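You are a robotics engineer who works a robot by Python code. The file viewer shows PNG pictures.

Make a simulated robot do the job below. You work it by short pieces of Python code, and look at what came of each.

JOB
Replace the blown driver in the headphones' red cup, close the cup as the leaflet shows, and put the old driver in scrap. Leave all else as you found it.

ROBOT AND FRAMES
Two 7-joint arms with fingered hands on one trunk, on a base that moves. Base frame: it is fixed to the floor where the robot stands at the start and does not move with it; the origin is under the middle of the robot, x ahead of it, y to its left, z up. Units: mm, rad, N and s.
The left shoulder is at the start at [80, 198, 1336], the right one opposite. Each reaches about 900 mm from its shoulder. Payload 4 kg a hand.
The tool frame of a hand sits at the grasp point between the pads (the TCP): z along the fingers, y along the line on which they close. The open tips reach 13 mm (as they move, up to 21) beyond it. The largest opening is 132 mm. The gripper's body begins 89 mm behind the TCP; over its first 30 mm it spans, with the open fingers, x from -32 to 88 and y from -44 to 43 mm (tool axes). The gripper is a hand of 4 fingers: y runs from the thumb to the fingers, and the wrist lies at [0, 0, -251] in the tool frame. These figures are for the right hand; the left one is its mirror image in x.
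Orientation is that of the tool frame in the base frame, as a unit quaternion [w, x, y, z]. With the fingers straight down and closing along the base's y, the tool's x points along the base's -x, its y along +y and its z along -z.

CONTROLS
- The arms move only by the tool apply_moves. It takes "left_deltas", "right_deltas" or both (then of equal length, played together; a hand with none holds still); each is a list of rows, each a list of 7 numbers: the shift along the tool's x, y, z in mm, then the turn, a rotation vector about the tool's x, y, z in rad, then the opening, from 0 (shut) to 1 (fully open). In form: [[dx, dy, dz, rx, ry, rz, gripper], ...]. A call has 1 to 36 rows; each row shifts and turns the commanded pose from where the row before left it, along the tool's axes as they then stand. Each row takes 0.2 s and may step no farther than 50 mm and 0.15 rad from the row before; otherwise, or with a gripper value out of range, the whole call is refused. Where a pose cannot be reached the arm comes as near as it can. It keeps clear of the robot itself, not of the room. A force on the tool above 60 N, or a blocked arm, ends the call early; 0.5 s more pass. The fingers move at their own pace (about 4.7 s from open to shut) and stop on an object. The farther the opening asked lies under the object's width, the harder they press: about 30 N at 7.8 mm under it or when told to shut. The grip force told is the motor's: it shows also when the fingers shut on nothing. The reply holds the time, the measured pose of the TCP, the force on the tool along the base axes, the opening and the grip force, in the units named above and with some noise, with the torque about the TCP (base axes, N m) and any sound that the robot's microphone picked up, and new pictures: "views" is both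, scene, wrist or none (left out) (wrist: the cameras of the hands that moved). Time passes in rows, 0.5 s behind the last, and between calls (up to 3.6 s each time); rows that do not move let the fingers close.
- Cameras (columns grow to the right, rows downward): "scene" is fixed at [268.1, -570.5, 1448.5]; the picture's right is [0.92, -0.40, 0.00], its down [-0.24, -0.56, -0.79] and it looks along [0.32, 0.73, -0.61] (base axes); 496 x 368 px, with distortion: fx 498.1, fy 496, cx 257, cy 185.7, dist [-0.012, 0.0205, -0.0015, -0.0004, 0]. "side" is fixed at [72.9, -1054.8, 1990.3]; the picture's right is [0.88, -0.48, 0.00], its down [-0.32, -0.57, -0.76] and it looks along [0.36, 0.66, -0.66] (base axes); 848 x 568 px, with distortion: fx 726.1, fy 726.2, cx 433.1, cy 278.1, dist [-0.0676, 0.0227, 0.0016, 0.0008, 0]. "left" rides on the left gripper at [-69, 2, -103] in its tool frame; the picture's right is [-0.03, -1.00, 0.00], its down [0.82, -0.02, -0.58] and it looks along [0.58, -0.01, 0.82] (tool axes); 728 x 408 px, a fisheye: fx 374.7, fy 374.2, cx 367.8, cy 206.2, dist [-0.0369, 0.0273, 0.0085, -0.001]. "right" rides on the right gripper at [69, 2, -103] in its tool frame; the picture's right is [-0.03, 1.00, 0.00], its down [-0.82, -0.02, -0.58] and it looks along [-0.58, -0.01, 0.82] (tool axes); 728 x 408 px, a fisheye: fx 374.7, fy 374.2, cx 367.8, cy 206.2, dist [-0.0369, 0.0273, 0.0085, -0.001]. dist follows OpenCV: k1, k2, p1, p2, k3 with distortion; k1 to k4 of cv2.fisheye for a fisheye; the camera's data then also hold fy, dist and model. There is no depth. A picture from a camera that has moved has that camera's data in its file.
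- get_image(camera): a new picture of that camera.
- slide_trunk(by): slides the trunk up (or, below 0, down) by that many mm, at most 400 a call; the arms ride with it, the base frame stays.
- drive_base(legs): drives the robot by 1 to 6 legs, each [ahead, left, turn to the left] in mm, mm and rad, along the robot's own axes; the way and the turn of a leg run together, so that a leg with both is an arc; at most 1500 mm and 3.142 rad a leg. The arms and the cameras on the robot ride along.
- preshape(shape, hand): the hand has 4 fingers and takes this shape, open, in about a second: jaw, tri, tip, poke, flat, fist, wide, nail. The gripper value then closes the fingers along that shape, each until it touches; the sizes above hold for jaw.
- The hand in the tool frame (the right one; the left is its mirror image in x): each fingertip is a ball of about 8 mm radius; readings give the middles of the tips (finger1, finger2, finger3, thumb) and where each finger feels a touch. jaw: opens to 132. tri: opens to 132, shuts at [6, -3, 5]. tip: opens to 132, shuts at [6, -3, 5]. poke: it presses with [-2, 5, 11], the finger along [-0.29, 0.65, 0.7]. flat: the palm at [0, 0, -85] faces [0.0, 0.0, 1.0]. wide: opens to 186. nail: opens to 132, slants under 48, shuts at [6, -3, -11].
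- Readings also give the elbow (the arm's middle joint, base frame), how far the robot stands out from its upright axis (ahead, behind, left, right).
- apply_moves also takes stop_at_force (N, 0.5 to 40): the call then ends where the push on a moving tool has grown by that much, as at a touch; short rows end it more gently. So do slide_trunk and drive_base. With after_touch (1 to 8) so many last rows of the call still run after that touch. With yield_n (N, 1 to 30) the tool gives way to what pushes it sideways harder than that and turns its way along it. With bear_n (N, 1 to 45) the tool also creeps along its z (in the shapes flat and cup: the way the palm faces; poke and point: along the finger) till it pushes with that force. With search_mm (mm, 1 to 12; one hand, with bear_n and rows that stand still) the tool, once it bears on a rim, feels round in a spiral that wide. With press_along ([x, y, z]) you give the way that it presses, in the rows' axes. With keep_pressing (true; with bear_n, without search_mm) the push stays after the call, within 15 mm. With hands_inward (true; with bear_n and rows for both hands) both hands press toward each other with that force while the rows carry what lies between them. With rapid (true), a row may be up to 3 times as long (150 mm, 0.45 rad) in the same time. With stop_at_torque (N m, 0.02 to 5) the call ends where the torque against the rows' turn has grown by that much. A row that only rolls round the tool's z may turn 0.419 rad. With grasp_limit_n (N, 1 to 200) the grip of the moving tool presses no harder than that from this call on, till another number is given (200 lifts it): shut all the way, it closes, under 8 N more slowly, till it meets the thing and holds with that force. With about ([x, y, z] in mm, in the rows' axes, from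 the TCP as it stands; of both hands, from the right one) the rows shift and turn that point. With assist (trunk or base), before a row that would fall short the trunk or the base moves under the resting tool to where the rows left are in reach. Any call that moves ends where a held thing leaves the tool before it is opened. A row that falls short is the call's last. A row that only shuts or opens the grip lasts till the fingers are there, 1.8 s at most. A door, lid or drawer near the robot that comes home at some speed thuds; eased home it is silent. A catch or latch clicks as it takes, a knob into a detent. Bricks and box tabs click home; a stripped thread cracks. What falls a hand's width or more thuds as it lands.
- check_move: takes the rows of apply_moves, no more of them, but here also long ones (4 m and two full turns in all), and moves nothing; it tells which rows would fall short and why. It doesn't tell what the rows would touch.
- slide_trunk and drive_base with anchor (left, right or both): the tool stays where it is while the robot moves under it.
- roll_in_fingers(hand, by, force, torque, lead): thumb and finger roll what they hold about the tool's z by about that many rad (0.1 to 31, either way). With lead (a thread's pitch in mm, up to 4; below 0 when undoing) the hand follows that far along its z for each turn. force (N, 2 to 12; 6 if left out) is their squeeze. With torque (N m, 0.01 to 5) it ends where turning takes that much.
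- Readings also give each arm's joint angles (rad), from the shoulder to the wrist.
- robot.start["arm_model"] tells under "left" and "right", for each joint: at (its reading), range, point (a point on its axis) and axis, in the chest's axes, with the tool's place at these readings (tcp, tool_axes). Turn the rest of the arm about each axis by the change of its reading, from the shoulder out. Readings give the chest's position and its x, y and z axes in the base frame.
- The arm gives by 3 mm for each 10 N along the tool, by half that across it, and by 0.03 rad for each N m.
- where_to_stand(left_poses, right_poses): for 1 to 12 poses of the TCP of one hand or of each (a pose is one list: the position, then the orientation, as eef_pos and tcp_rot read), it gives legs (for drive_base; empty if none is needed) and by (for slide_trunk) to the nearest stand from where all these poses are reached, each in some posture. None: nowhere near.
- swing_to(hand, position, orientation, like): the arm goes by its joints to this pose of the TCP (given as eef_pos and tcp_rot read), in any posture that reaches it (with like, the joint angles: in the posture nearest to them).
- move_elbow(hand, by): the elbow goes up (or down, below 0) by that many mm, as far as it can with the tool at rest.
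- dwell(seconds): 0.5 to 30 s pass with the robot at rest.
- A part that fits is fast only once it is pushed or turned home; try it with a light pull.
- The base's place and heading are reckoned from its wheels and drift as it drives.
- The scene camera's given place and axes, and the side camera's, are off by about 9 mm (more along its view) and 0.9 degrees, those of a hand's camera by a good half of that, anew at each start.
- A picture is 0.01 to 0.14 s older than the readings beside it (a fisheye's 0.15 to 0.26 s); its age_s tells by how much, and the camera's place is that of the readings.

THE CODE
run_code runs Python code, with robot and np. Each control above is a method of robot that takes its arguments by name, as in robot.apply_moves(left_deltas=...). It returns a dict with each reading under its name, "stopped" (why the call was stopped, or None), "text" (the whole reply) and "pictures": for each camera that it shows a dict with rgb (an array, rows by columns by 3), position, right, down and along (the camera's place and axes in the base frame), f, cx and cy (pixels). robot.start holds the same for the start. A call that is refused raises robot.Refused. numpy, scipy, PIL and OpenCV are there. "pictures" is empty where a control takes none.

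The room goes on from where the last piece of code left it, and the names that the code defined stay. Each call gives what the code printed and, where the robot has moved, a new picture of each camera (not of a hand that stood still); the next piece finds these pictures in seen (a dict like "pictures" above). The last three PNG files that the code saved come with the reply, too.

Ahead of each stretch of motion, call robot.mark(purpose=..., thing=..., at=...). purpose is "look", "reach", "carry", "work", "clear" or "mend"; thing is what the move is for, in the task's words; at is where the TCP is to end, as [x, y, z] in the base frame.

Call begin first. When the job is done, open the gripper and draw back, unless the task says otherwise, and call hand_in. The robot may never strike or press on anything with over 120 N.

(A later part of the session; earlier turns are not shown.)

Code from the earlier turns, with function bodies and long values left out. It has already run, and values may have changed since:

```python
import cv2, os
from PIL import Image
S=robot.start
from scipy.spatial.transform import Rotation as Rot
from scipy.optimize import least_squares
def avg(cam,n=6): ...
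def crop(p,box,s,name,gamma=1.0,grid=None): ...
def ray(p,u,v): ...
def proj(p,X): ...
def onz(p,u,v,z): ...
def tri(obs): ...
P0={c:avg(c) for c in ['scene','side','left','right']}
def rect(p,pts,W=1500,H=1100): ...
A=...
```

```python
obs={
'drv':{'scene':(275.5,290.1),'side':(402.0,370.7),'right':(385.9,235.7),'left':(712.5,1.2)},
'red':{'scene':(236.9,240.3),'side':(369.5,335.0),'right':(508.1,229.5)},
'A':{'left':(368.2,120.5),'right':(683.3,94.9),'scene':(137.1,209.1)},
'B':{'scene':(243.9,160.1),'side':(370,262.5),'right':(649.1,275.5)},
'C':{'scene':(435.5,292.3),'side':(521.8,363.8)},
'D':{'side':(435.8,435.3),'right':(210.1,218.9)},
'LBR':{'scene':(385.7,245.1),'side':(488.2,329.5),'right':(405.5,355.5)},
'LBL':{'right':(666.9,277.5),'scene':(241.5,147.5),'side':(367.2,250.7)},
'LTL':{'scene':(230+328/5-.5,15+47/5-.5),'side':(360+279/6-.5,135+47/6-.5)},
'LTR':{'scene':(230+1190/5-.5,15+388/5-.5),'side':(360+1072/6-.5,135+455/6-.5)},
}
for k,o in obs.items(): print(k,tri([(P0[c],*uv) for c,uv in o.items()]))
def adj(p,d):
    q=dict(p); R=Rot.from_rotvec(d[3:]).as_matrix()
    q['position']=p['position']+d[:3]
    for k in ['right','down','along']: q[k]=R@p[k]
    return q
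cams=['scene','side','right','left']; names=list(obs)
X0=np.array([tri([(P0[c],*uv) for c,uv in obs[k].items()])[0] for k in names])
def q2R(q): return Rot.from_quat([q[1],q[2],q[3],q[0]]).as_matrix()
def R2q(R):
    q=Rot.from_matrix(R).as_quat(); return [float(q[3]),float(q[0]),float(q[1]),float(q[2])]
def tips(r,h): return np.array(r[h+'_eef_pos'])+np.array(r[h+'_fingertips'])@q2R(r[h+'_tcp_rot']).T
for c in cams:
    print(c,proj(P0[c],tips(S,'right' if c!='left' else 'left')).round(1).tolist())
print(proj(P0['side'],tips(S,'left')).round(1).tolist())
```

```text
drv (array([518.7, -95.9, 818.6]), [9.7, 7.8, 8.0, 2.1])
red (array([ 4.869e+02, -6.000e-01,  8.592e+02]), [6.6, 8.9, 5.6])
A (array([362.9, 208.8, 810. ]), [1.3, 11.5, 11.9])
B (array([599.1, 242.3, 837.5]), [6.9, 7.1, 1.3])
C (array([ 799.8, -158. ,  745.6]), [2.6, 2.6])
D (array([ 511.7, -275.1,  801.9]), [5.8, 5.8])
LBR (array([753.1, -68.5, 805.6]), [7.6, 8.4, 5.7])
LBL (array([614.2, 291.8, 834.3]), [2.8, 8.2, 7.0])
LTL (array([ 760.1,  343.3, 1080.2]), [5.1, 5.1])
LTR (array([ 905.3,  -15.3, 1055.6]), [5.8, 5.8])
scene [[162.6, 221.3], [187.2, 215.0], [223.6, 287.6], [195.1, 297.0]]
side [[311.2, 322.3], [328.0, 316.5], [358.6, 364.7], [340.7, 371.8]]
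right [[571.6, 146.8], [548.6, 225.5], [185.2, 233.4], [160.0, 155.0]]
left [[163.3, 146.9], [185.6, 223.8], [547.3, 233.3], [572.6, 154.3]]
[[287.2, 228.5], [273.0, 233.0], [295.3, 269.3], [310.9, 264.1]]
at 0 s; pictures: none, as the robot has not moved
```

```python
def sphere_outline(p,C,r,n=60):
    d=C-p['position'];L=np.linalg.norm(d);d=d/L
    a=np.cross(d,[0.3,0.2,1]);a/=np.linalg.norm(a);b=np.cross(d,a)
    t=np.linspace(0,2*np.pi,n)
    rr=r*np.sqrt(1-(r/L)**2)
    return C-d*r*r/L+rr*(np.outer(np.cos(t),a)+np.outer(np.sin(t),b))
def circ(C,r,n=72):
    t=np.linspace(0,2*np.pi,n); return np.array(C,float)+r*np.stack([np.cos(t),np.sin(t),0*t],1)
def over(p,box,s,curves,name=None,gamma=0.6,grid=None):
    c=crop(p,box,s,None,gamma,grid)
    cols=[(255,0,255),(0,255,0),(255,255,0),(0,200,255),(255,128,0),(255,255,255)]
    for i,cv in enumerate(curves):
        uv=(proj(p,cv)-[box[0],box[1]]+0.5)*s
        for u,v in uv:
            if abs(u)<1e5 and abs(v)<1e5: cv2.circle(c,(int(round(u)),int(round(v))),1,cols[i%6],-1)
    if name: Image.fromarray(c).save(name)
    return c
def hs(ims,name):
    H=max(i.shape[0] for i in ims)
    Image.fromarray(np.hstack([np.pad(i,((0,H-i.shape[0]),(0,4),(0,0))) for i in ims])).save(name)
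tr=tips(S,'right');tl=tips(S,'left')
hs([over(P0['scene'],(135,200,240,315),8,[sphere_outline(P0['scene'],t,8) for t in tr],grid=10),
    over(P0['side'],(265,215,370,390),7,[sphere_outline(P0['side'],t,8) for t in list(tr)+list(tl)],grid=10)],'a.png')
hs([over(P0['right'],(120,115,230,275),6,[sphere_outline(P0['right'],t,8) for t in tr],grid=20),
    over(P0['right'],(510,115,620,275),6,[sphere_outline(P0['right'],t,8) for t in tr],grid=20)],'b.png')
hs([over(P0['left'],(120,115,230,275),6,[sphere_outline(P0['left'],t,8) for t in tl],grid=20),
    over(P0['left'],(510,115,620,275),6,[sphere_outline(P0['left'],t,8) for t in tl],grid=20)],'c.png')
```

```text
at 0 s; pictures: a.png, b.png, c.png
```

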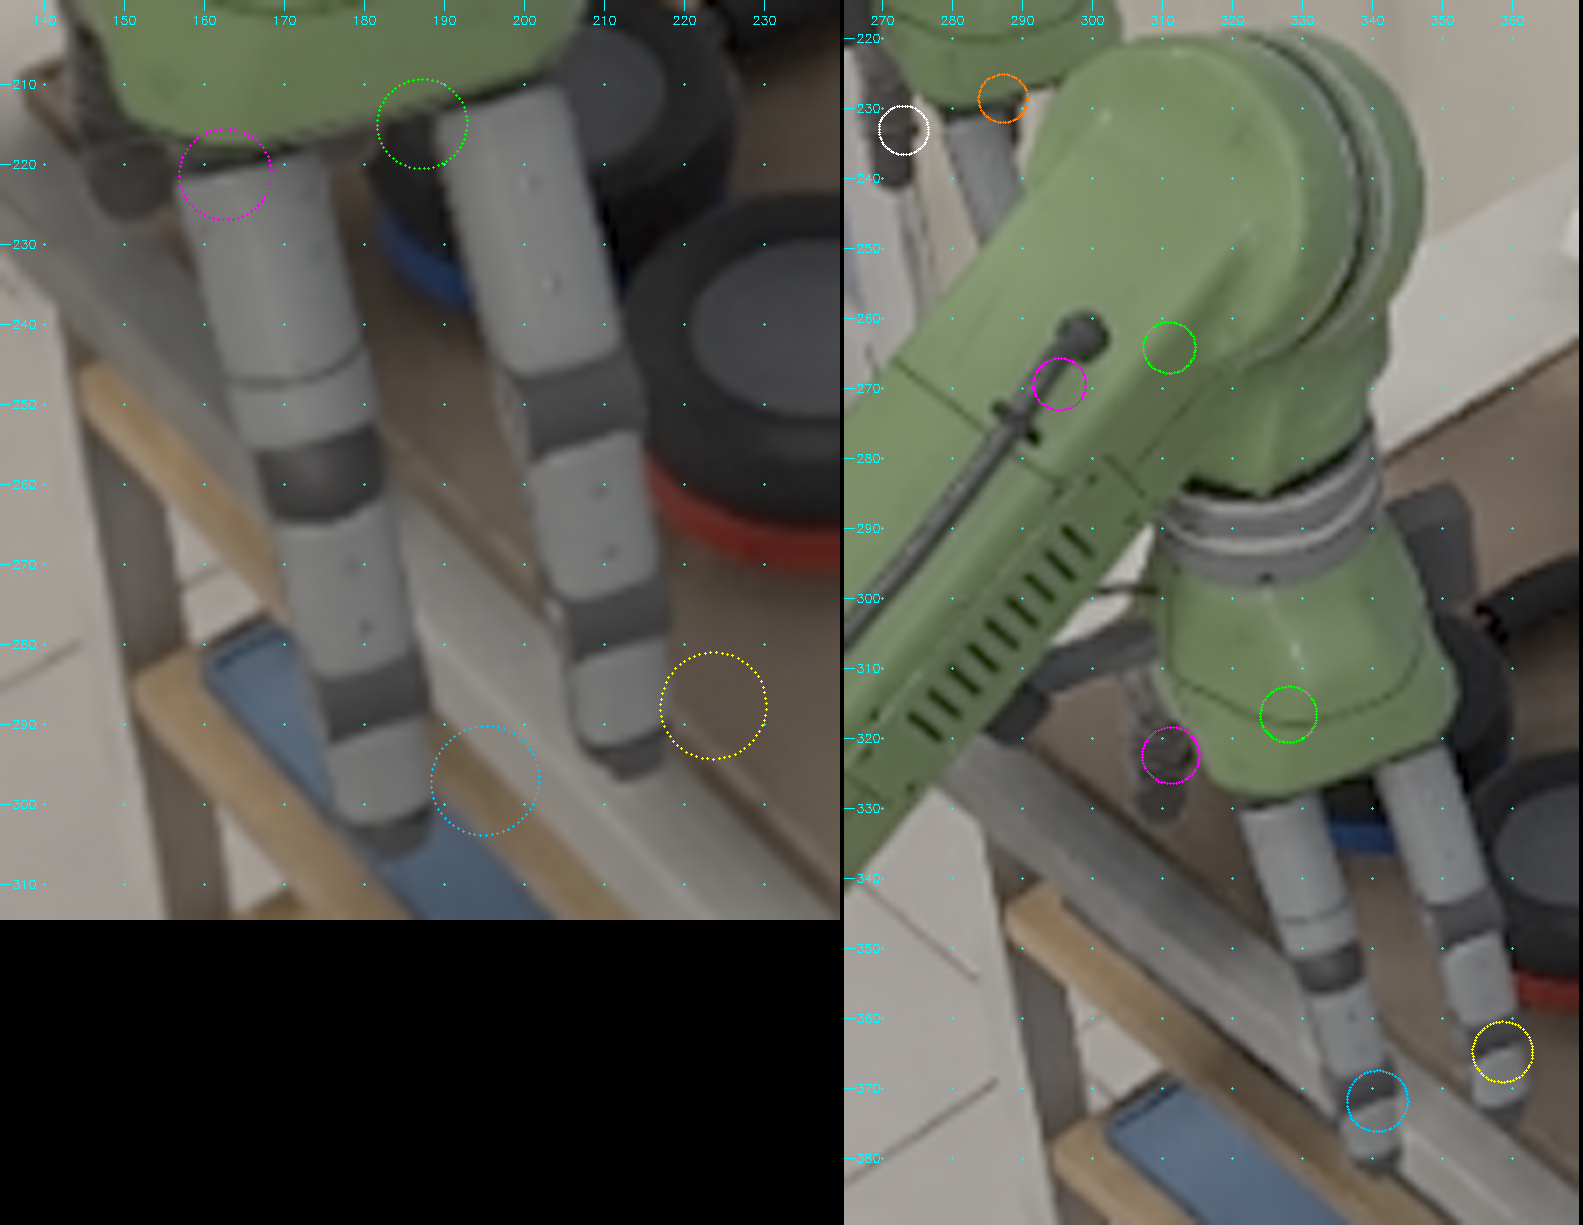

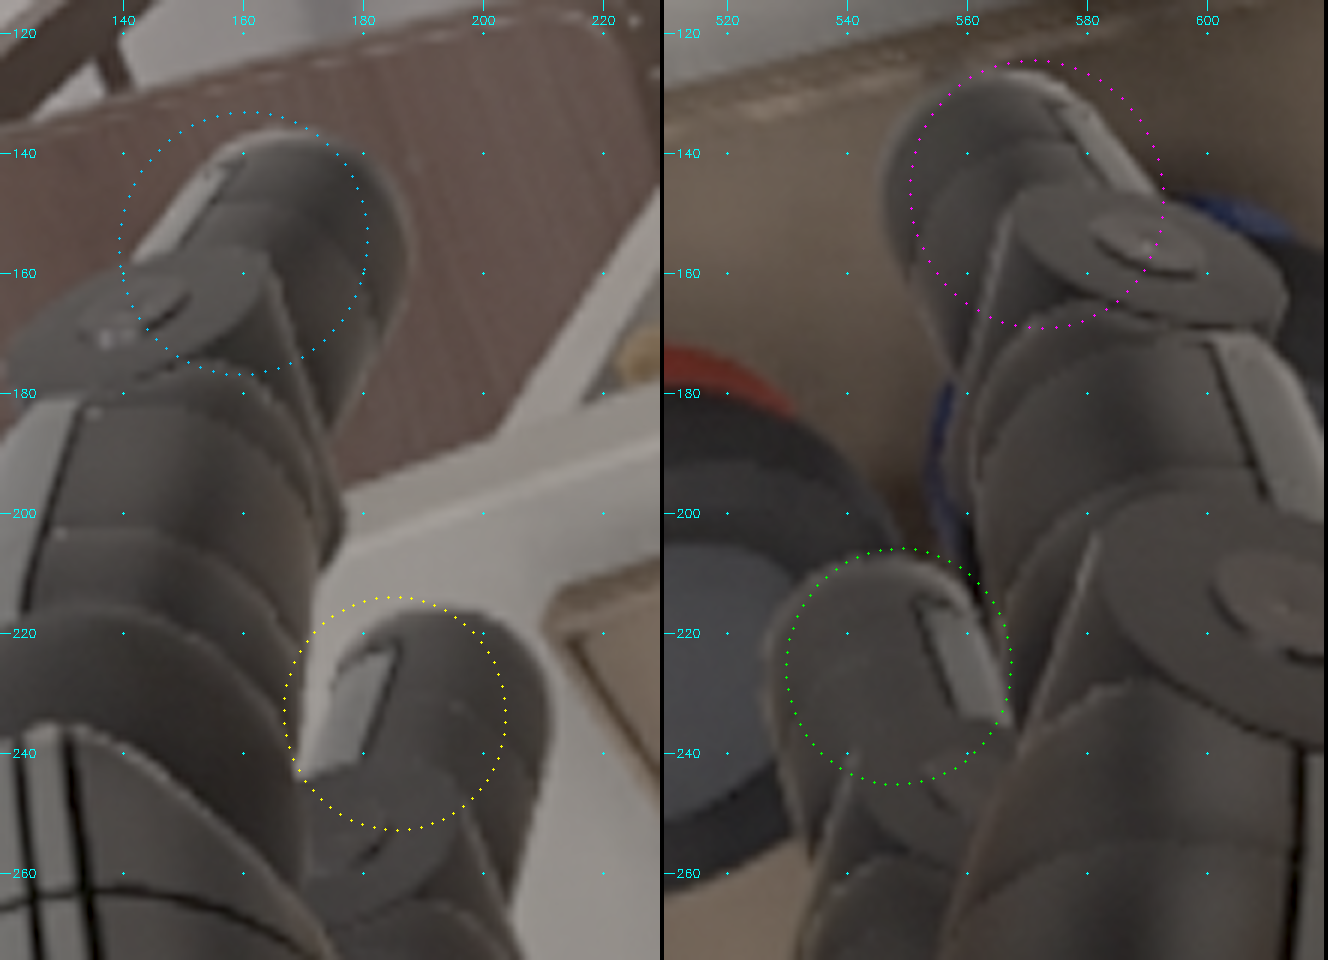

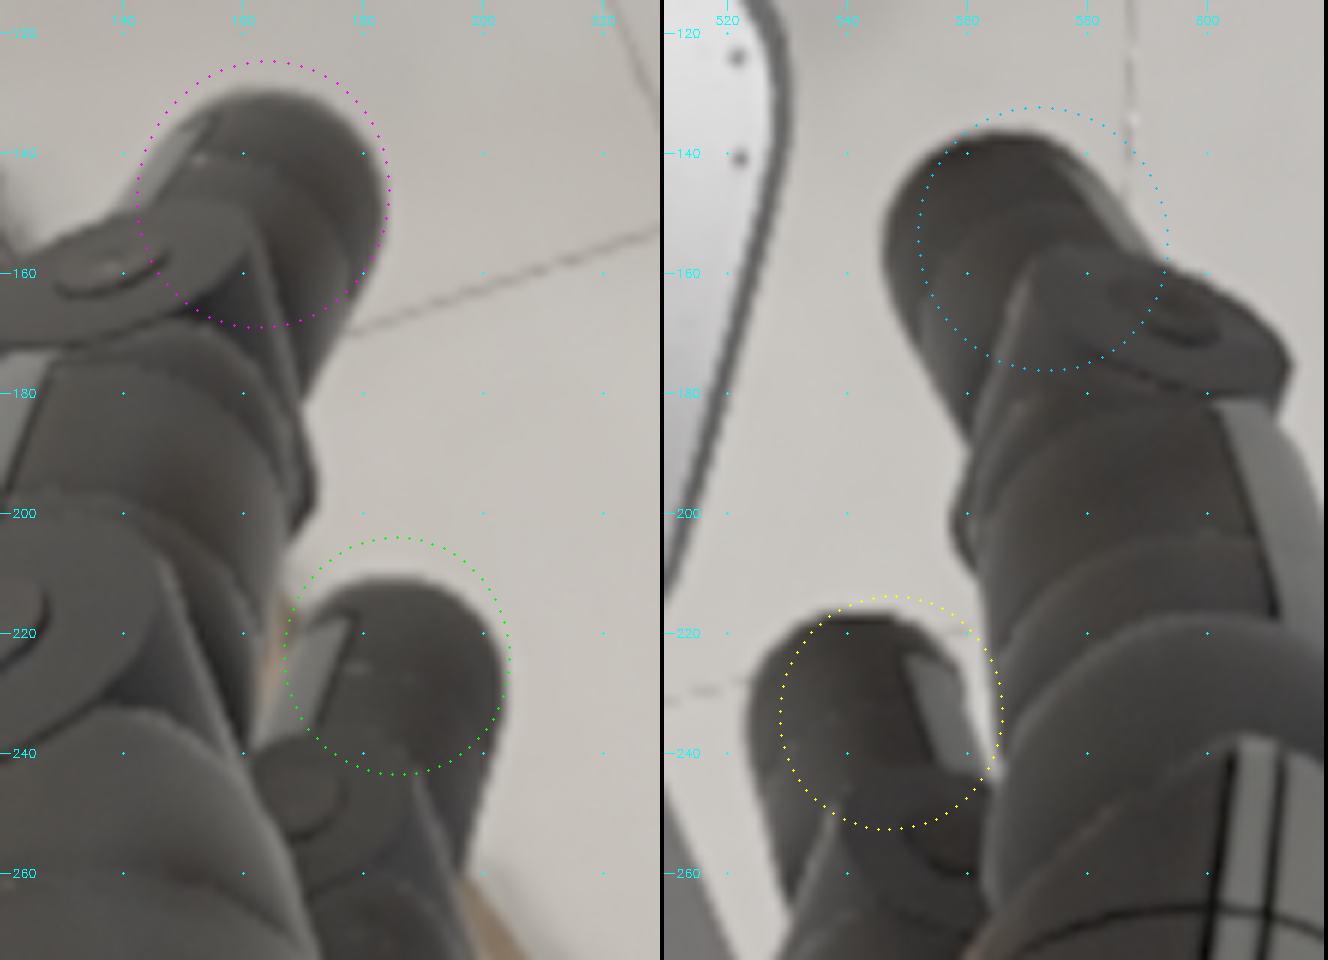

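```python
nomR=np.array([[18,74,5],[-18,74,5],[-18,-74,5],[18,-74,5.]]); nomL=nomR*[-1,1,1]
TR=np.array(S['right_eef_pos'])+nomR@q2R(S['right_tcp_rot']).T
TL=np.array(S['left_eef_pos'])+nomL@q2R(S['left_tcp_rot']).T
known=[('right',TR[0],(567.0,148.3)),('right',TR[1],(544.5,226.8)),('right',TR[2],(192.8,235.3)),('right',TR[3],(167.3,158.0)),
('left',TL[0],(163,151.2)),('left',TL[1],(185.3,230)),('left',TL[2],(541.8,236)),('left',TL[3],(566.5,158.3)),
('scene',TR[0],(150.7,221.2)),('scene',TR[2],(211.8,290.2)),('scene',TR[3],(182.2,299.8)),
('side',TR[0],(309.6,327.8)),('side',TR[2],(358,370.7)),('side',TR[3],(339.8,377.9)),('side',TL[1],(271.6,237.6))]
def res(x):
    D=x[:24].reshape(4,6);X=x[24:].reshape(-1,3);Pa={c:adj(P0[c],D[i]) for i,c in enumerate(cams)};r=[]
    for j,k in enumerate(names):
        for c,uv in obs[k].items(): r+=list((proj(Pa[c],X[j])[0]-uv)/0.7)
    for c,Y,uv in known: r+=list((proj(Pa[c],Y)[0]-uv)/1.2)
    for i,c in enumerate(cams):
        s=1 if i<2 else 0.55
        r+=list(D[i,:3]/(6*s))+list(D[i,3:]/(0.01*s))
    d=dict(zip(names,X))
    r+=[(d['A'][2]-d[k][2])/0.3 for k in 'BCD']+[(d['LBR'][2]-d['LBL'][2])/.5,(d['LTR'][2]-d['LTL'][2])/.5]
    r+=list((d['A']+d['C']-d['B']-d['D'])[:2]/0.5)
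    r+=[np.dot(d['B']-d['A'],d['D']-d['A'])/500/0.5]
    r+=list((d['LBR']+d['LTL']-d['LBL']-d['LTR'])/1)
    return np.array(r)
sol=least_squares(res,np.r_[np.zeros(24),X0.ravel()],x_scale='jac')
np.set_printoptions(suppress=True,precision=3,linewidth=160)
print(sol.cost,np.abs(sol.fun).max());DC=dict(zip(cams,sol.x[:24].reshape(4,6)));print(DC)
cov=np.linalg.inv(sol.jac.T@sol.jac);sd=np.sqrt(np.diag(cov))[24:].reshape(-1,3)
PT=dict(zip(names,sol.x[24:].reshape(-1,3)))
for j,k in enumerate(names): print(k,PT[k].round(1),sd[j].round(1))
PA={c:adj(P0[c],DC[c]) for c in cams}
```

```text
14.269977520283831 1.7982183161359122
{'scene': array([ 9.535,  2.681, -4.203, -0.003, -0.009, -0.003]), 'side': array([ 0.795,  4.098, -0.947,  0.006, -0.001, -0.004]), 'right': array([-2.898, -1.143,  3.785,  0.003,  0.005,  0.002]), 'left': array([ 2.063, -0.692,  1.942, -0.006, -0.01 , -0.   ])}
drv [523.9 -95.9 822.6] [0.9 0.7 1.2]
red [500.7  11.9 847.4] [1.6 1.4 2.2]
A [368.8 207.3 810.6] [0.8 0.8 1.1]
B [627.2 283.4 810.6] [1.5 1.3 1.2]
C [ 768.2 -195.4  810.6] [2.  1.4 1.1]
D [ 509.8 -271.4  810.6] [1.3 1.  1.1]
LBR [763.5 -64.7 804.4] [2.2 1.4 2.1]
LBL [645.  338.8 804.5] [2.1 2.9 2.1]
LTL [ 791.5  385.  1063. ] [3.7 5.4 3.3]
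LTR [ 909.9  -18.4 1063. ] [4.1 4.3 3.3]
at 0 s; pictures: none, as the robot has not moved
```

```python
r0=PT['red'];d0=PT['drv']
def at(P,z): return np.array([P[0],P[1],z],float)
cur=[circ(r0,28),circ(at(r0,845),44),circ(at(r0,826),44),circ(at(r0,808),42)]
hs([over(PA['scene'],(205,215,285,280),10,cur),over(PA['right'],(450,160,565,280),7,cur)],'a.png')
hs([over(PA['side'],(345,312,410,368),12,cur),over(PA['left'],(570,0,700,70),6,cur)],'b.png')
cur=[circ(d0,20),circ(at(d0,806),18)]
hs([over(PA['scene'],(255,272,297,312),12,cur),over(PA['right'],(355,203,417,263),8,cur),over(PA['side'],(387,358,417,388),16,cur)],'c.png')
# blue centre
pts=[onz(PA['left'],x/4+319.5,y/4-.5,r0[2]) for x,y in [(664,30),(680,100),(740,166),(815,184),(890,163),(945,100),(962,30)]]
def fitc(pts):
    pts=np.array(pts)[:,:2];s=least_squares(lambda x:np.linalg.norm(pts-x[:2],axis=1)-x[2],[*pts.mean(0),20]);return s.x.round(1),np.abs(s.fun).max().round(2)
print(fitc(pts))
pts=[onz(PA['left'],x/4+319.5,y/4-.5,r0[2]) for x,y in [(1180,10),(1198,70),(1240,118),(1285,132),(1340,114),(1380,64),(1393,10)]]
print(fitc(pts))
```

```text
(array([471.9, 109.1,  27.3]), np.float64(0.52))
(array([500.6,  11.8,  27.2]), np.float64(0.2))
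at 0 s; pictures: a.png, b.png, c.png
```

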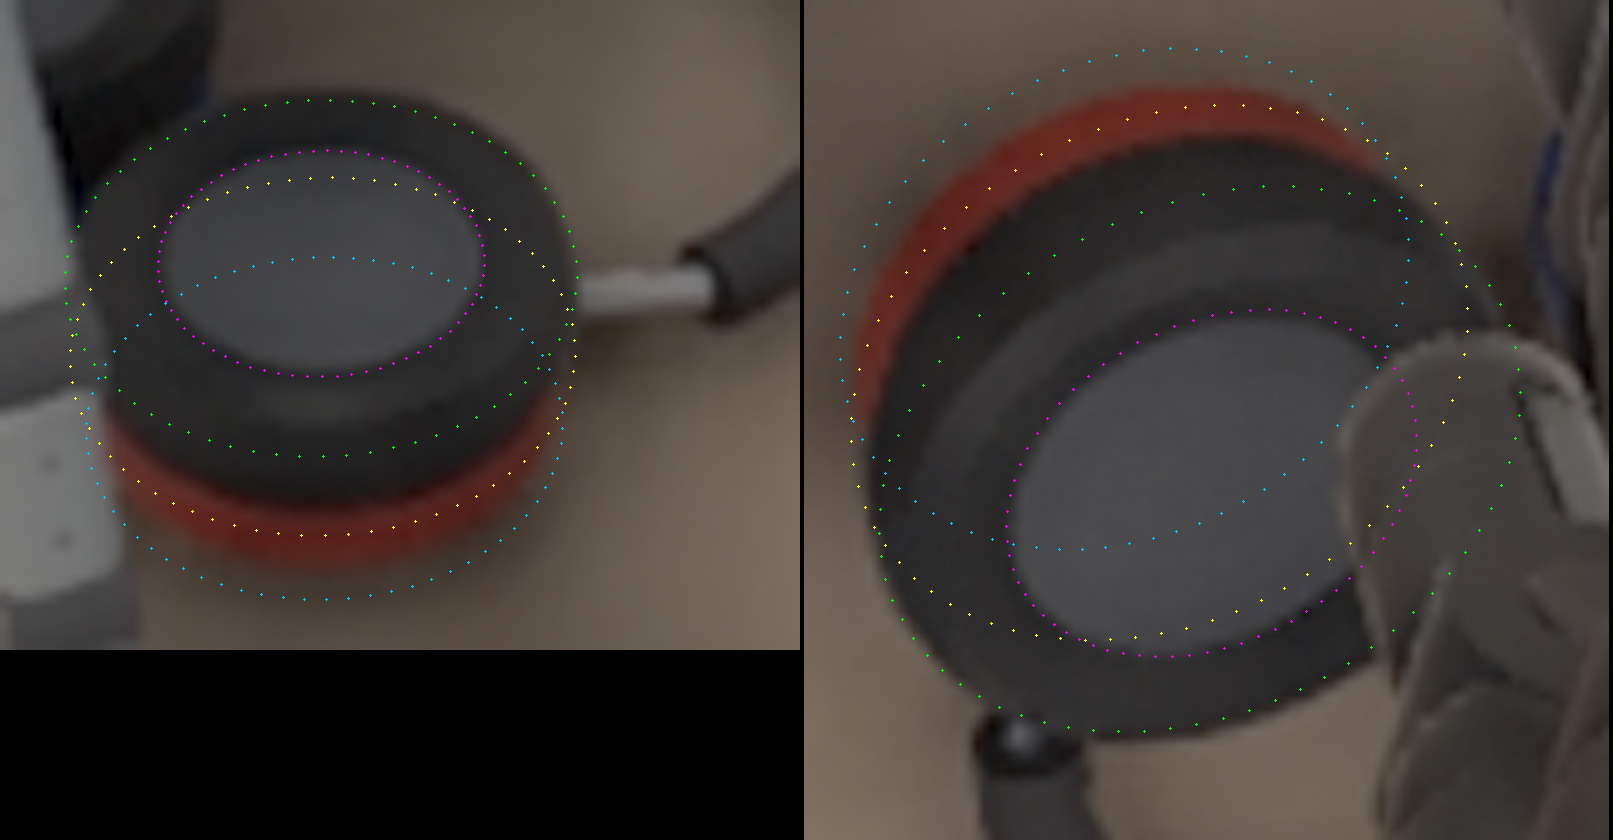

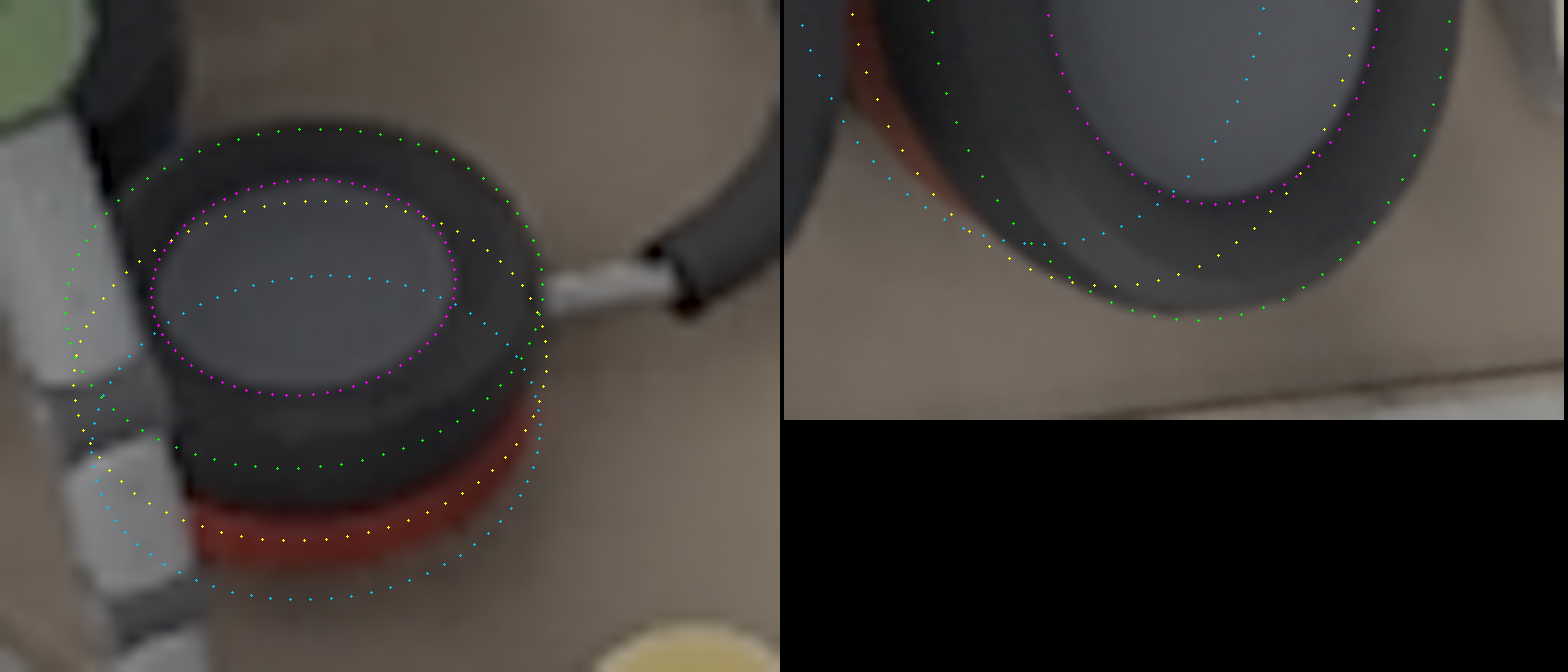

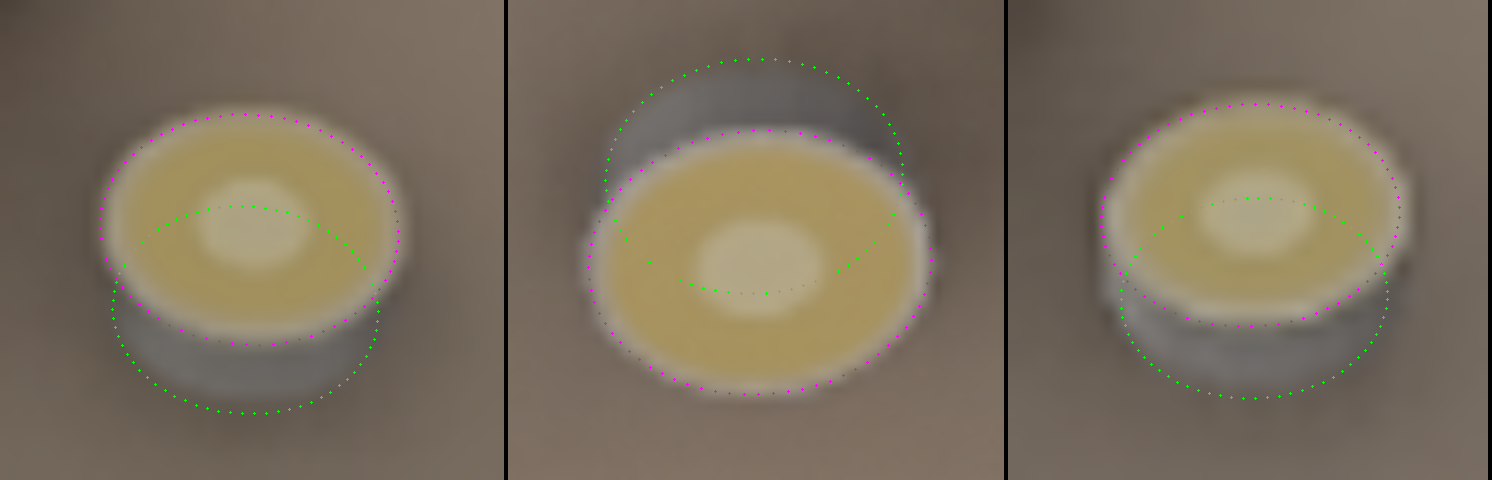

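```python
print('band end',tri([(PA['scene'],276.5,243.1),(PA['right'],481.5,265.9),(PA['side'],400.3,334.7)]))
for nm,o in {'t1':[('scene',347.5,277),('side',455.5,357),('right',357.5,320)],'t2':[('scene',378.5,254.5),('side',481,337.5),('right',378,356.5)],'t3':[('scene',421.5,284),('side',509.5,357),('right',316,366)],'t4':[('scene',388,310),('side',484.3,378),('right',289.5,331.5)]}.items():
    print(nm,tri([(PA[c],u,v) for c,u,v in o]))
U=(PT['B']-PT['A']);U[2]=0;U/=np.linalg.norm(U);V=np.array([-U[1],U[0],0]);Z=np.array([0,0,1.])
RED=np.array([500.7,11.9,0]);YAW0=np.arctan2(U[1],U[0]);print(U,np.degrees(YAW0))
def M(u,v,z): return RED+u*U+v*V+z*Z
RD=np.diag([-1.,1,-1])
def Ry(yaw): return Rot.from_rotvec([0,0,yaw]).as_matrix()@RD
from scipy.spatial.transform import Slerp
from scipy.interpolate import PchipInterpolator
last=dict(S);LOG=[]
def pose(h,r=None):
    r=r or last; return np.array(r[h+'_eef_pos'],float),q2R(r[h+'_tcp_rot'])
def torows(p0,R0,ps,Rs,gs):
    rows=[]
    for p,R,g in zip(ps,Rs,gs):
        rows.append([*map(float,R0.T@(p-p0)),*map(float,Rot.from_matrix(R0.T@R).as_rotvec()),float(np.clip(g,0,1))]);p0,R0=p,R
    return rows
def polypath(pts,rad=25):
    pts=[np.array(p,float) for p in pts];out=[pts[0]]
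    for a,b,c in zip(pts,pts[1:],pts[2:]):
        r1=min(rad,np.linalg.norm(a-b)/2);r2=min(rad,np.linalg.norm(c-b)/2)
        A=b+(a-b)/np.linalg.norm(a-b)*r1;C=b+(c-b)/np.linalg.norm(c-b)*r2
        for t in np.linspace(0,1,15): out.append((1-t)**2*A+2*t*(1-t)*b+t*t*C)
    out.append(pts[-1]);out=np.array(out)
    s=np.r_[0,np.cumsum(np.linalg.norm(np.diff(out,axis=0),axis=1)+1e-9)]
    return out,s
def plan(h,pts,R1,g,n=None,speed=24,rspan=(0,1),start=None,rad=25):
    p0,R0=start or pose(h)
    if R1 is None:R1=R0
    path,s=polypath([p0]+list(pts),rad);rv=Rot.from_matrix(R0.T@R1).as_rotvec()
    if n is None:n=int(max(3,np.ceil(s[-1]/speed*1.5),np.ceil(np.linalg.norm(rv)/0.14*1.5/(rspan[1]-rspan[0]))))
    t=np.arange(1,n+1)/n;e=3*t*t-2*t**3
    ps=np.stack([np.interp(e*s[-1],s,path[:,k]) for k in range(3)],1)
    f=np.clip((e-rspan[0])/(rspan[1]-rspan[0]),0,1)
    Rs=[R0@Rot.from_rotvec(rv*a).as_matrix() for a in f]
    return torows(p0,R0,ps,Rs,[g]*n)
def show(r,hands=('left','right')):
    print('t',r['clock'],'stopped',r['stopped'])
    for h in hands:
        R=q2R(r[h+'_tcp_rot'])
        print(' ',h,r[h+'_eef_pos'],'yaw %.1f'%np.degrees(np.arctan2(-R[1,0],-R[0,0])),'z',R[:,2].round(3),'F',r[h+'_contact_force'],'T',r[h+'_torque'],'w',r[h+'_width'],'gf',r[h+'_finger_force'])
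    ex={k:v for k,v in r.items() if k not in S}
    if ex: print('  ',ex)
def do(fn='apply_moves',hands=('left','right'),**kw):
    global last
    r=getattr(robot,fn)(**kw);last=r;LOG.append(r);show(r,hands);return r
tilt=np.radians(35)
RL=Rot.from_rotvec(-U*tilt).as_matrix()@Ry(YAW0);print(RL)
low=np.array([0,8,5.])
LP=M(0,77,852+8)-RL@low;print(LP)
RR=Ry(YAW0+np.pi/2)
lrows=plan('left',[LP+[0,0,25]],RL,0,n=22)
rrows=plan('right',[M(0,0,905)],RR,104/132,n=22)
print(robot.check_move(left_deltas=lrows,right_deltas=rrows)['text'])
l2=lrows+torows(LP+[0,0,25],RL,[LP]*5,[RL]*5,[0]*5)
r2=rrows+torows(M(0,0,905),RR,[M(0,0,842)]*5,[RR,Ry(YAW0),Ry(YAW0+np.pi/2),Ry(YAW0+np.pi),RR],[0.75,.45,.45,.45,.45])
print(robot.check_move(left_deltas=l2,right_deltas=r2))
```

```text
band end (array([574.3,   7.1, 817.2]), [1.1, 0.5, 1.1])
t1 (array([ 639.4, -126.2,  833.4]), [0.7, 0.8, 1.4])
t2 (array([ 717.4, -103.4,  834. ]), [1.7, 2.0, 0.9])
t3 (array([ 740. , -186.4,  835.8]), [0.7, 1.6, 0.8])
t4 (array([ 661. , -208.4,  834.5]), [0.9, 1.1, 0.5])
[0.959 0.282 0.   ] 16.3954616655309
[[-0.959 -0.231  0.162]
 [-0.282  0.786 -0.55 ]
 [ 0.    -0.574 -0.819]]
[480.006  82.233 868.684]
left hand would fall short: row 20 (row 20: joint 5 at its end (1 is at the shoulder); short by 3.0 mm and 0.017 rad; another posture of the arm reaches the last pose; with assist the robot looks for a place from which the rows are in reach)
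left fingertips at the last pose, as now bent (base frame): [[482.0, 143.0, 847.0], [448.0, 133.0, 847.0], [481.0, 16.0, 932.0], [516.0, 27.0, 932.0]]
right fingertips at the last pose, as now bent (base frame): [[432.0, -26.0, 900.0], [422.0, 9.0, 900.0], [564.0, 51.0, 900.0], [574.0, 16.0, 900.0]]
{'stopped': None, 'text': 'left hand would fall short: row 20, 21, 22, 23, 24, 25, 26, 27 (row 20: joint 5 at its end (1 is at the shoulder); short by 6.0 mm and 0.017 rad; another posture of the arm reaches the last pose; with assist the robot looks for a place from which the rows are in reach)\nleft fingertips at the last pose, as now bent (base frame): [[482.0, 143.0, 822.0], [448.0, 133.0, 822.0], [482.0, 16.0, 907.0], [516.0, 27.0, 907.0]]\nright fingertips at the last pose, as now bent (base frame): [[432.0, -26.0, 837.0], [422.0, 9.0, 837.0], [564.0, 51.0, 837.0], [574.0, 16.0, 837.0]]', 'left hand would fall short': 'row 20, 21, 22, 23, 24, 25, 26, 27 (row 20: joint 5 at its end (1 is at the shoulder); short by 6.0 mm and 0.017 rad; another posture of the arm reaches the last pose; with assist the robot looks for a place from which the rows are in reach)', 'left fingertips at the last pose, as now bent (base frame)': [[482.0, 143.0, 822.0], [448.0, 133.0, 822.0], [482.0, 16.0, 907.0], [516.0, 27.0, 907.0]], 'right fingertips at the last pose, as now bent (base frame)': [[432.0, -26.0, 837.0], [422.0, 9.0, 837.0], [564.0, 51.0, 837.0], [574.0, 16.0, 837.0]], 'pictures': {}}
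at 0 s; pictures: scene, side
```

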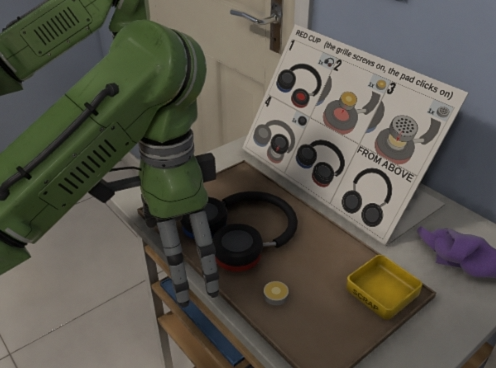

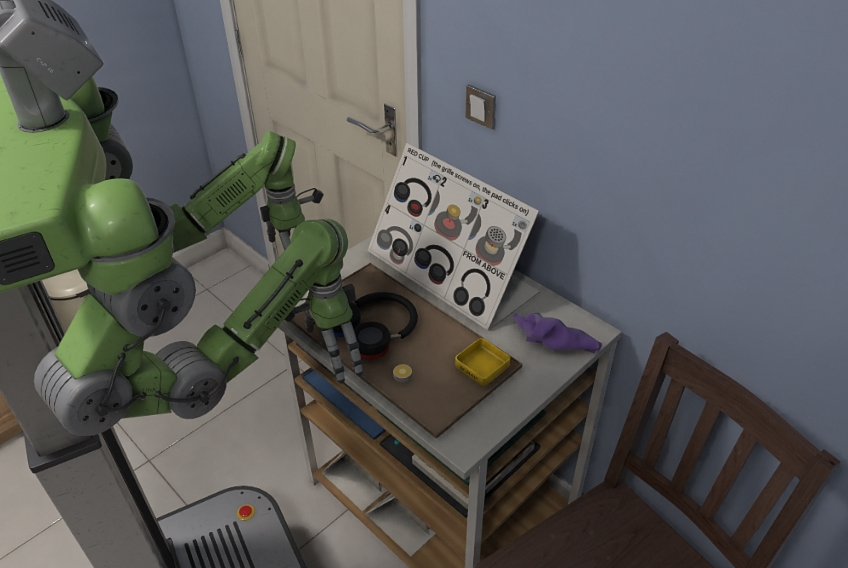

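```python
for tl_,tv,dy in [(30,0,0),(27,0,0),(30,10,0),(30,-10,0),(35,-10,0),(35,10,0),(35,20,0),(33,0,0),(40,-15,0)]:
    R_=Rot.from_rotvec(-V*np.radians(tv)).as_matrix()@Rot.from_rotvec(-U*np.radians(tl_)).as_matrix()@Ry(YAW0)
    L_=M(0,77,860)-R_@low
    t=robot.check_move(left_deltas=plan('left',[L_+[0,0,30],L_-[0,0,10]],R_,0,n=22))['text']
    print(tl_,tv,R_[:,2].round(2),t.split('\n')[0][:170])
AM=S['arm_model']
def fk(h,q):
    m=AM[h];R=np.eye(3);t=np.zeros(3);pts=[]
    for i in range(7):
        a=np.array(m['axis'][i]);a/=np.linalg.norm(a);p=np.array(m['point'][i]);pts.append(R@p+t)
        Ri=Rot.from_rotvec(a*(q[i]-m['at'][i])).as_matrix();t=t+R@(p-Ri@p);R=R@Ri
    C=np.array(last['chest position']);A=np.array(last['chest axes']).T
    return C+A@(R@np.array(m['tcp'])+t),A@R@np.array(m['tool_axes']).T,C+np.array(pts)@A.T
def ik(h,p,R,q0=None):
    q0=np.array(q0 if q0 is not None else last[h+'_joint angles'])
    def f(q):
        a,b,_=fk(h,q);return np.r_[a-p,200*Rot.from_matrix(R.T@b).as_rotvec(),0.5*(q-q0)]
    s=least_squares(f,q0);return s.x
for tl_,tv in [(35,0),(30,0),(25,0),(30,10),(30,-10),(35,-15)]:
    R_=Rot.from_rotvec(-V*np.radians(tv)).as_matrix()@Rot.from_rotvec(-U*np.radians(tl_)).as_matrix()@Ry(YAW0)
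    print(tl_,tv,ik('left',M(0,77,860)-R_@low,R_))
for y in [0,90,180]: print(y,ik('right',M(0,0,840),Ry(YAW0+np.radians(y))))
```

```text
30 0 [ 0.14 -0.48 -0.87] left hand would fall short: row 22 (row 22: joint 3, 5 at its end (1 is at the shoulder); short by 4.0 mm and 0.017 rad; another posture of the arm reaches the last pose;
27 0 [ 0.13 -0.44 -0.89] every row is in reach
30 10 [ 0.29 -0.44 -0.85] left hand would fall short: row 19, 20, 22 (row 19: joint 5 at its end (1 is at the shoulder); short by 5.0 mm and 0.017 rad; another posture of the arm reaches the last 
30 -10 [-0.   -0.52 -0.85] every row is in reach
35 -10 [ 0.03 -0.59 -0.81] left hand would fall short: row 19, 20, 21 (row 19: joint 5 at its end (1 is at the shoulder); short by 4.0 mm and 0.017 rad; another posture of the arm reaches the last 
35 10 [ 0.3  -0.51 -0.81] left hand would fall short: row 17, 18, 19, 20, 22 (row 17: joint 5 at its end (1 is at the shoulder); short by 7.0 mm and 0.017 rad; another posture of the arm reaches t
35 20 [ 0.43 -0.47 -0.77] left hand would fall short: row 16, 17, 18, 19, 20, 22 (row 16: joint 5 at its end (1 is at the shoulder); short by 7.0 mm and 0.017 rad; another posture of the arm reach
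33 0 [ 0.15 -0.52 -0.84] left hand would fall short: row 19, 20, 22 (row 19: joint 5 at its end (1 is at the shoulder); short by 6.0 mm and 0.017 rad; another posture of the arm reaches the last 
40 -15 [-0.01 -0.67 -0.74] left hand would fall short: row 18, 19, 20, 21 (row 18: joint 5 at its end (1 is at the shoulder); short by 7.0 mm and 0.035 rad; another posture of the arm reaches the l
35 0 [ 0.063 -0.469  1.101  1.068  3.134  1.882 -1.916]
30 0 [ 0.011 -0.447  1.094  1.089  3.022  1.923 -1.873]
25 0 [-0.041 -0.418  1.083  1.101  2.907  1.972 -1.841]
30 10 [-0.021 -0.594  1.106  1.226  3.072  1.707 -1.827]
30 -10 [ 0.038 -0.28   1.037  0.952  2.969  2.118 -1.924]
35 -15 [ 0.093 -0.223  1.005  0.872  3.05   2.155 -1.959]
0 [-0.462  0.068  0.793  0.846  2.417  2.112  1.022]
90 [-0.462  0.031  0.911  0.725  2.452  2.052 -0.514]
180 [-0.462  0.048  0.854  0.785  0.707  4.201  2.453]
at 0 s; pictures: scene, side
```

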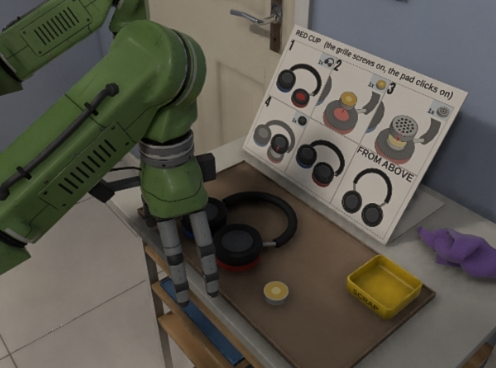

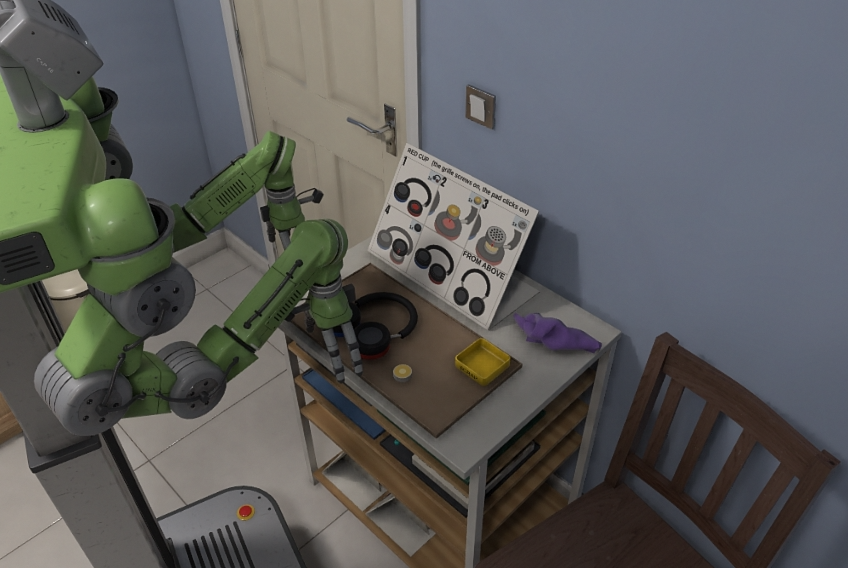

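```python
RL=Rot.from_rotvec(-U*np.radians(26)).as_matrix()@Ry(YAW0)
LP=M(0,85,852+8)-RL@low
lrows=plan('left',[LP+[-8,45,75],LP+[0,0,14]],RL,0,n=23,rad=40)
rrows=plan('right',[M(-15,-25,945),M(0,0,895)],RR,104/132,n=23,rspan=(0,0.85),rad=40)
print(robot.check_move(left_deltas=lrows,right_deltas=rrows)['text'])
robot.mark(purpose='reach',thing="headphones and the red cup's pad",at=M(0,0,895).tolist())
r=do(left_deltas=lrows,right_deltas=rrows)
print(r['text']);print(LP+[0,0,14],M(0,0,895))
```

```text
every row is in reach
left fingertips at the last pose, as now bent (base frame): [[479.0, 156.0, 845.0], [444.0, 146.0, 845.0], [481.0, 18.0, 910.0], [516.0, 28.0, 910.0]]
right fingertips at the last pose, as now bent (base frame): [[433.0, -26.0, 890.0], [423.0, 9.0, 890.0], [565.0, 51.0, 890.0], [575.0, 16.0, 890.0]]
t 5.8 stopped None
  left [480.9, 89.6, 880.0] yaw 16.6 z [ 0.124 -0.419 -0.899] F [0.1, 0.3, 0.5] T [0.01, -0.02, 0.04] w 0.0 gf 2.9
  right [498.2, 14.3, 894.2] yaw 106.6 z [ 0.002  0.006 -1.   ] F [-0.4, 0.1, 0.2] T [-0.01, 0.01, -0.03] w 101.8 gf 0.1
   {"left joints allow a turn about the tool's z of": [1.047, -4.887], "right joints allow a turn about the tool's z of": [3.84, -2.443]}
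clock: 5.8
left_eef_pos: [480.9, 89.6, 880.0]
left_tcp_rot: [0.032, -0.141, 0.964, -0.222]
left_contact_force: [0.1, 0.3, 0.5]
left_torque: [0.01, -0.02, 0.04]
left_width: 0.0
left_finger_force: 2.9
left_shape: jaw
left_fingertips: [[-18.2, 5.8, 5.1], [18.1, 6.1, 4.6], [18.2, -6.2, 5.7], [-18.4, -7.4, 4.7]]
left_joint angles: [-0.009, -0.262, 0.752, 1.415, 2.82, 2.171, -1.918]
left_elbow: [149.1, 195.8, 1042.1]
right_eef_pos: [498.2, 14.3, 894.2]
right_tcp_rot: [-0.003, 0.802, -0.598, -0.001]
right_contact_force: [-0.4, 0.1, 0.2]
right_torque: [-0.01, 0.01, -0.03]
right_width: 101.8
right_finger_force: 0.1
right_shape: jaw
right_fingertips: [[18.3, 60.0, 5.3], [-18.1, 59.9, 5.8], [-17.5, -60.4, 4.8], [18.5, -59.9, 4.8]]
right_joint angles: [-0.466, -0.04, 1.138, 0.665, 2.372, 2.194, -0.595]
right_elbow: [221.6, -127.2, 1124.4]
left joints allow a turn about the tool's z of: [1.047, -4.887]
right joints allow a turn about the tool's z of: [3.84, -2.443]
trunk travel left (down, up): [-745.0, 95.0]
robot x, y, heading: [0.5, 1.5, 0.0]
stands out: [579.0, 275.0, 275.0, 288.0]
chest position: [2.3, 0.7, 1335.2]
chest axes: [[1.0, 0.0, -0.0019], [0.0, 1.0, -0.0004], [0.0019, 0.0004, 1.0]]
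[478.118  88.648 882.001] [500.7  11.9 895. ]
at 6 s; pictures: scene, right, left, side
```

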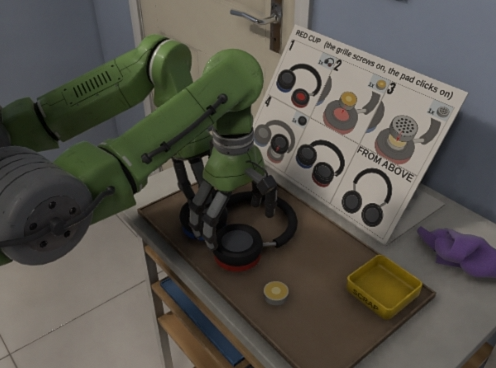

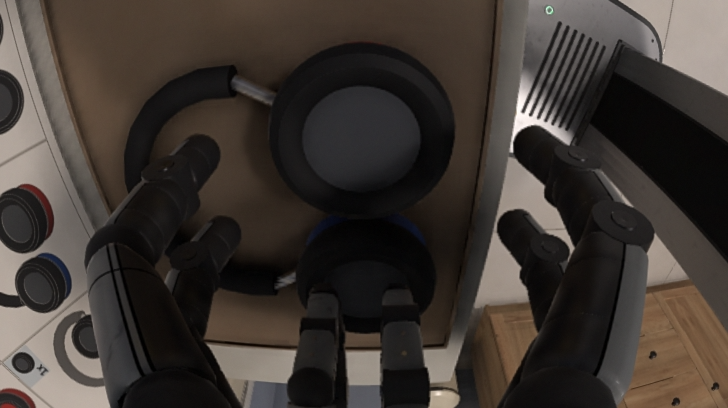

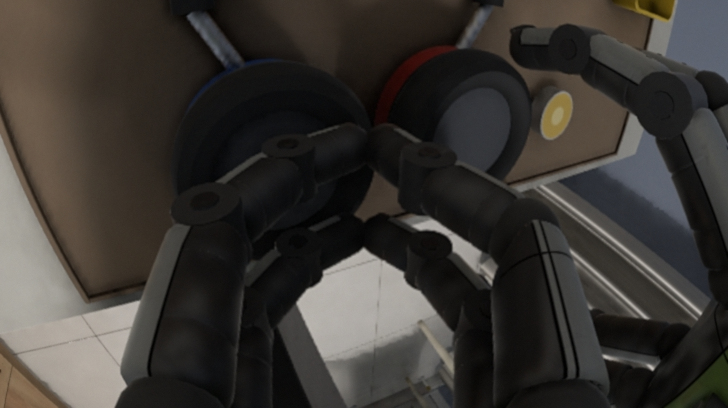

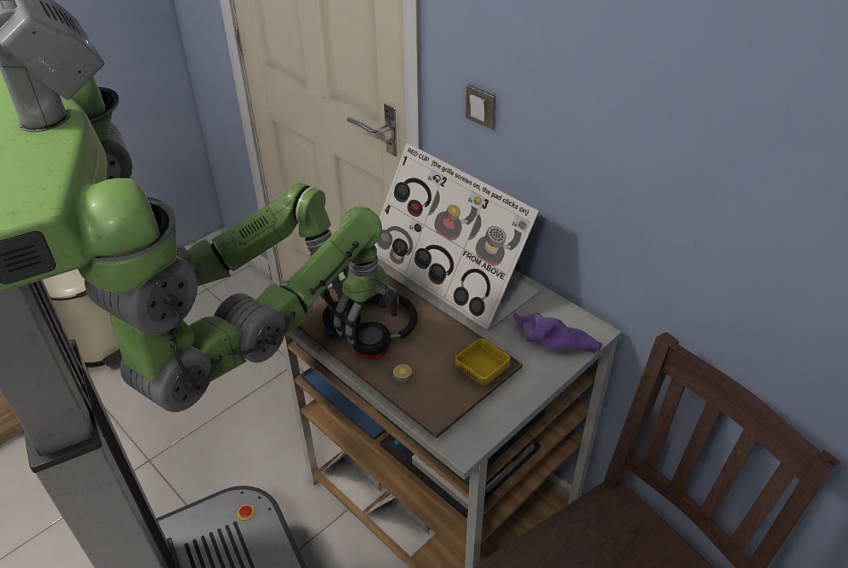

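```python
def camR(p): return np.stack([p['right'],p['down'],p['along']],1)
DL={c:np.r_[camR(P0[c]).T@DC[c][:3],camR(P0[c]).T@DC[c][3:]] for c in cams}
def cal(c,p,D=None):
    D=DL[c] if D is None else D
    R=camR(p);return adj(p,np.r_[R@D[:3],R@D[3:]])
RAW1={c:avg(c) for c in cams};P1={c:cal(c,RAW1[c]) for c in cams};r1=last
print(RAW1['right']['position'],seen['right']['position'],pose('right')[0]+pose('right')[1]@[69,2,-103])
cur=[circ(r0,27.2),circ(at(r0,847),43),circ(at(r0,831),43),circ(at(r0,816),41)]
over(P1['right'],(210,30,480,290),5,cur,'a.png',0.5,20)
over(P1['left'],(360,0,600,200),6,cur+[circ(d0,20)],'b.png',0.5,20)
hs([over(P1['scene'],(160,130,305,280),6,[sphere_outline(P1['scene'],t,8) for t in list(tips(last,'right'))+list(tips(last,'left'))]),over(P1['side'],(300,240,425,370),6,[sphere_outline(P1['side'],t,8) for t in list(tips(last,'right'))+list(tips(last,'left'))])],'c.png')
```

```text
[515.1 -54.8 998.1] [515.1 -54.8 998.1] [515.77  -53.019 996.833]
at 6 s; pictures: a.png, b.png, c.png
```

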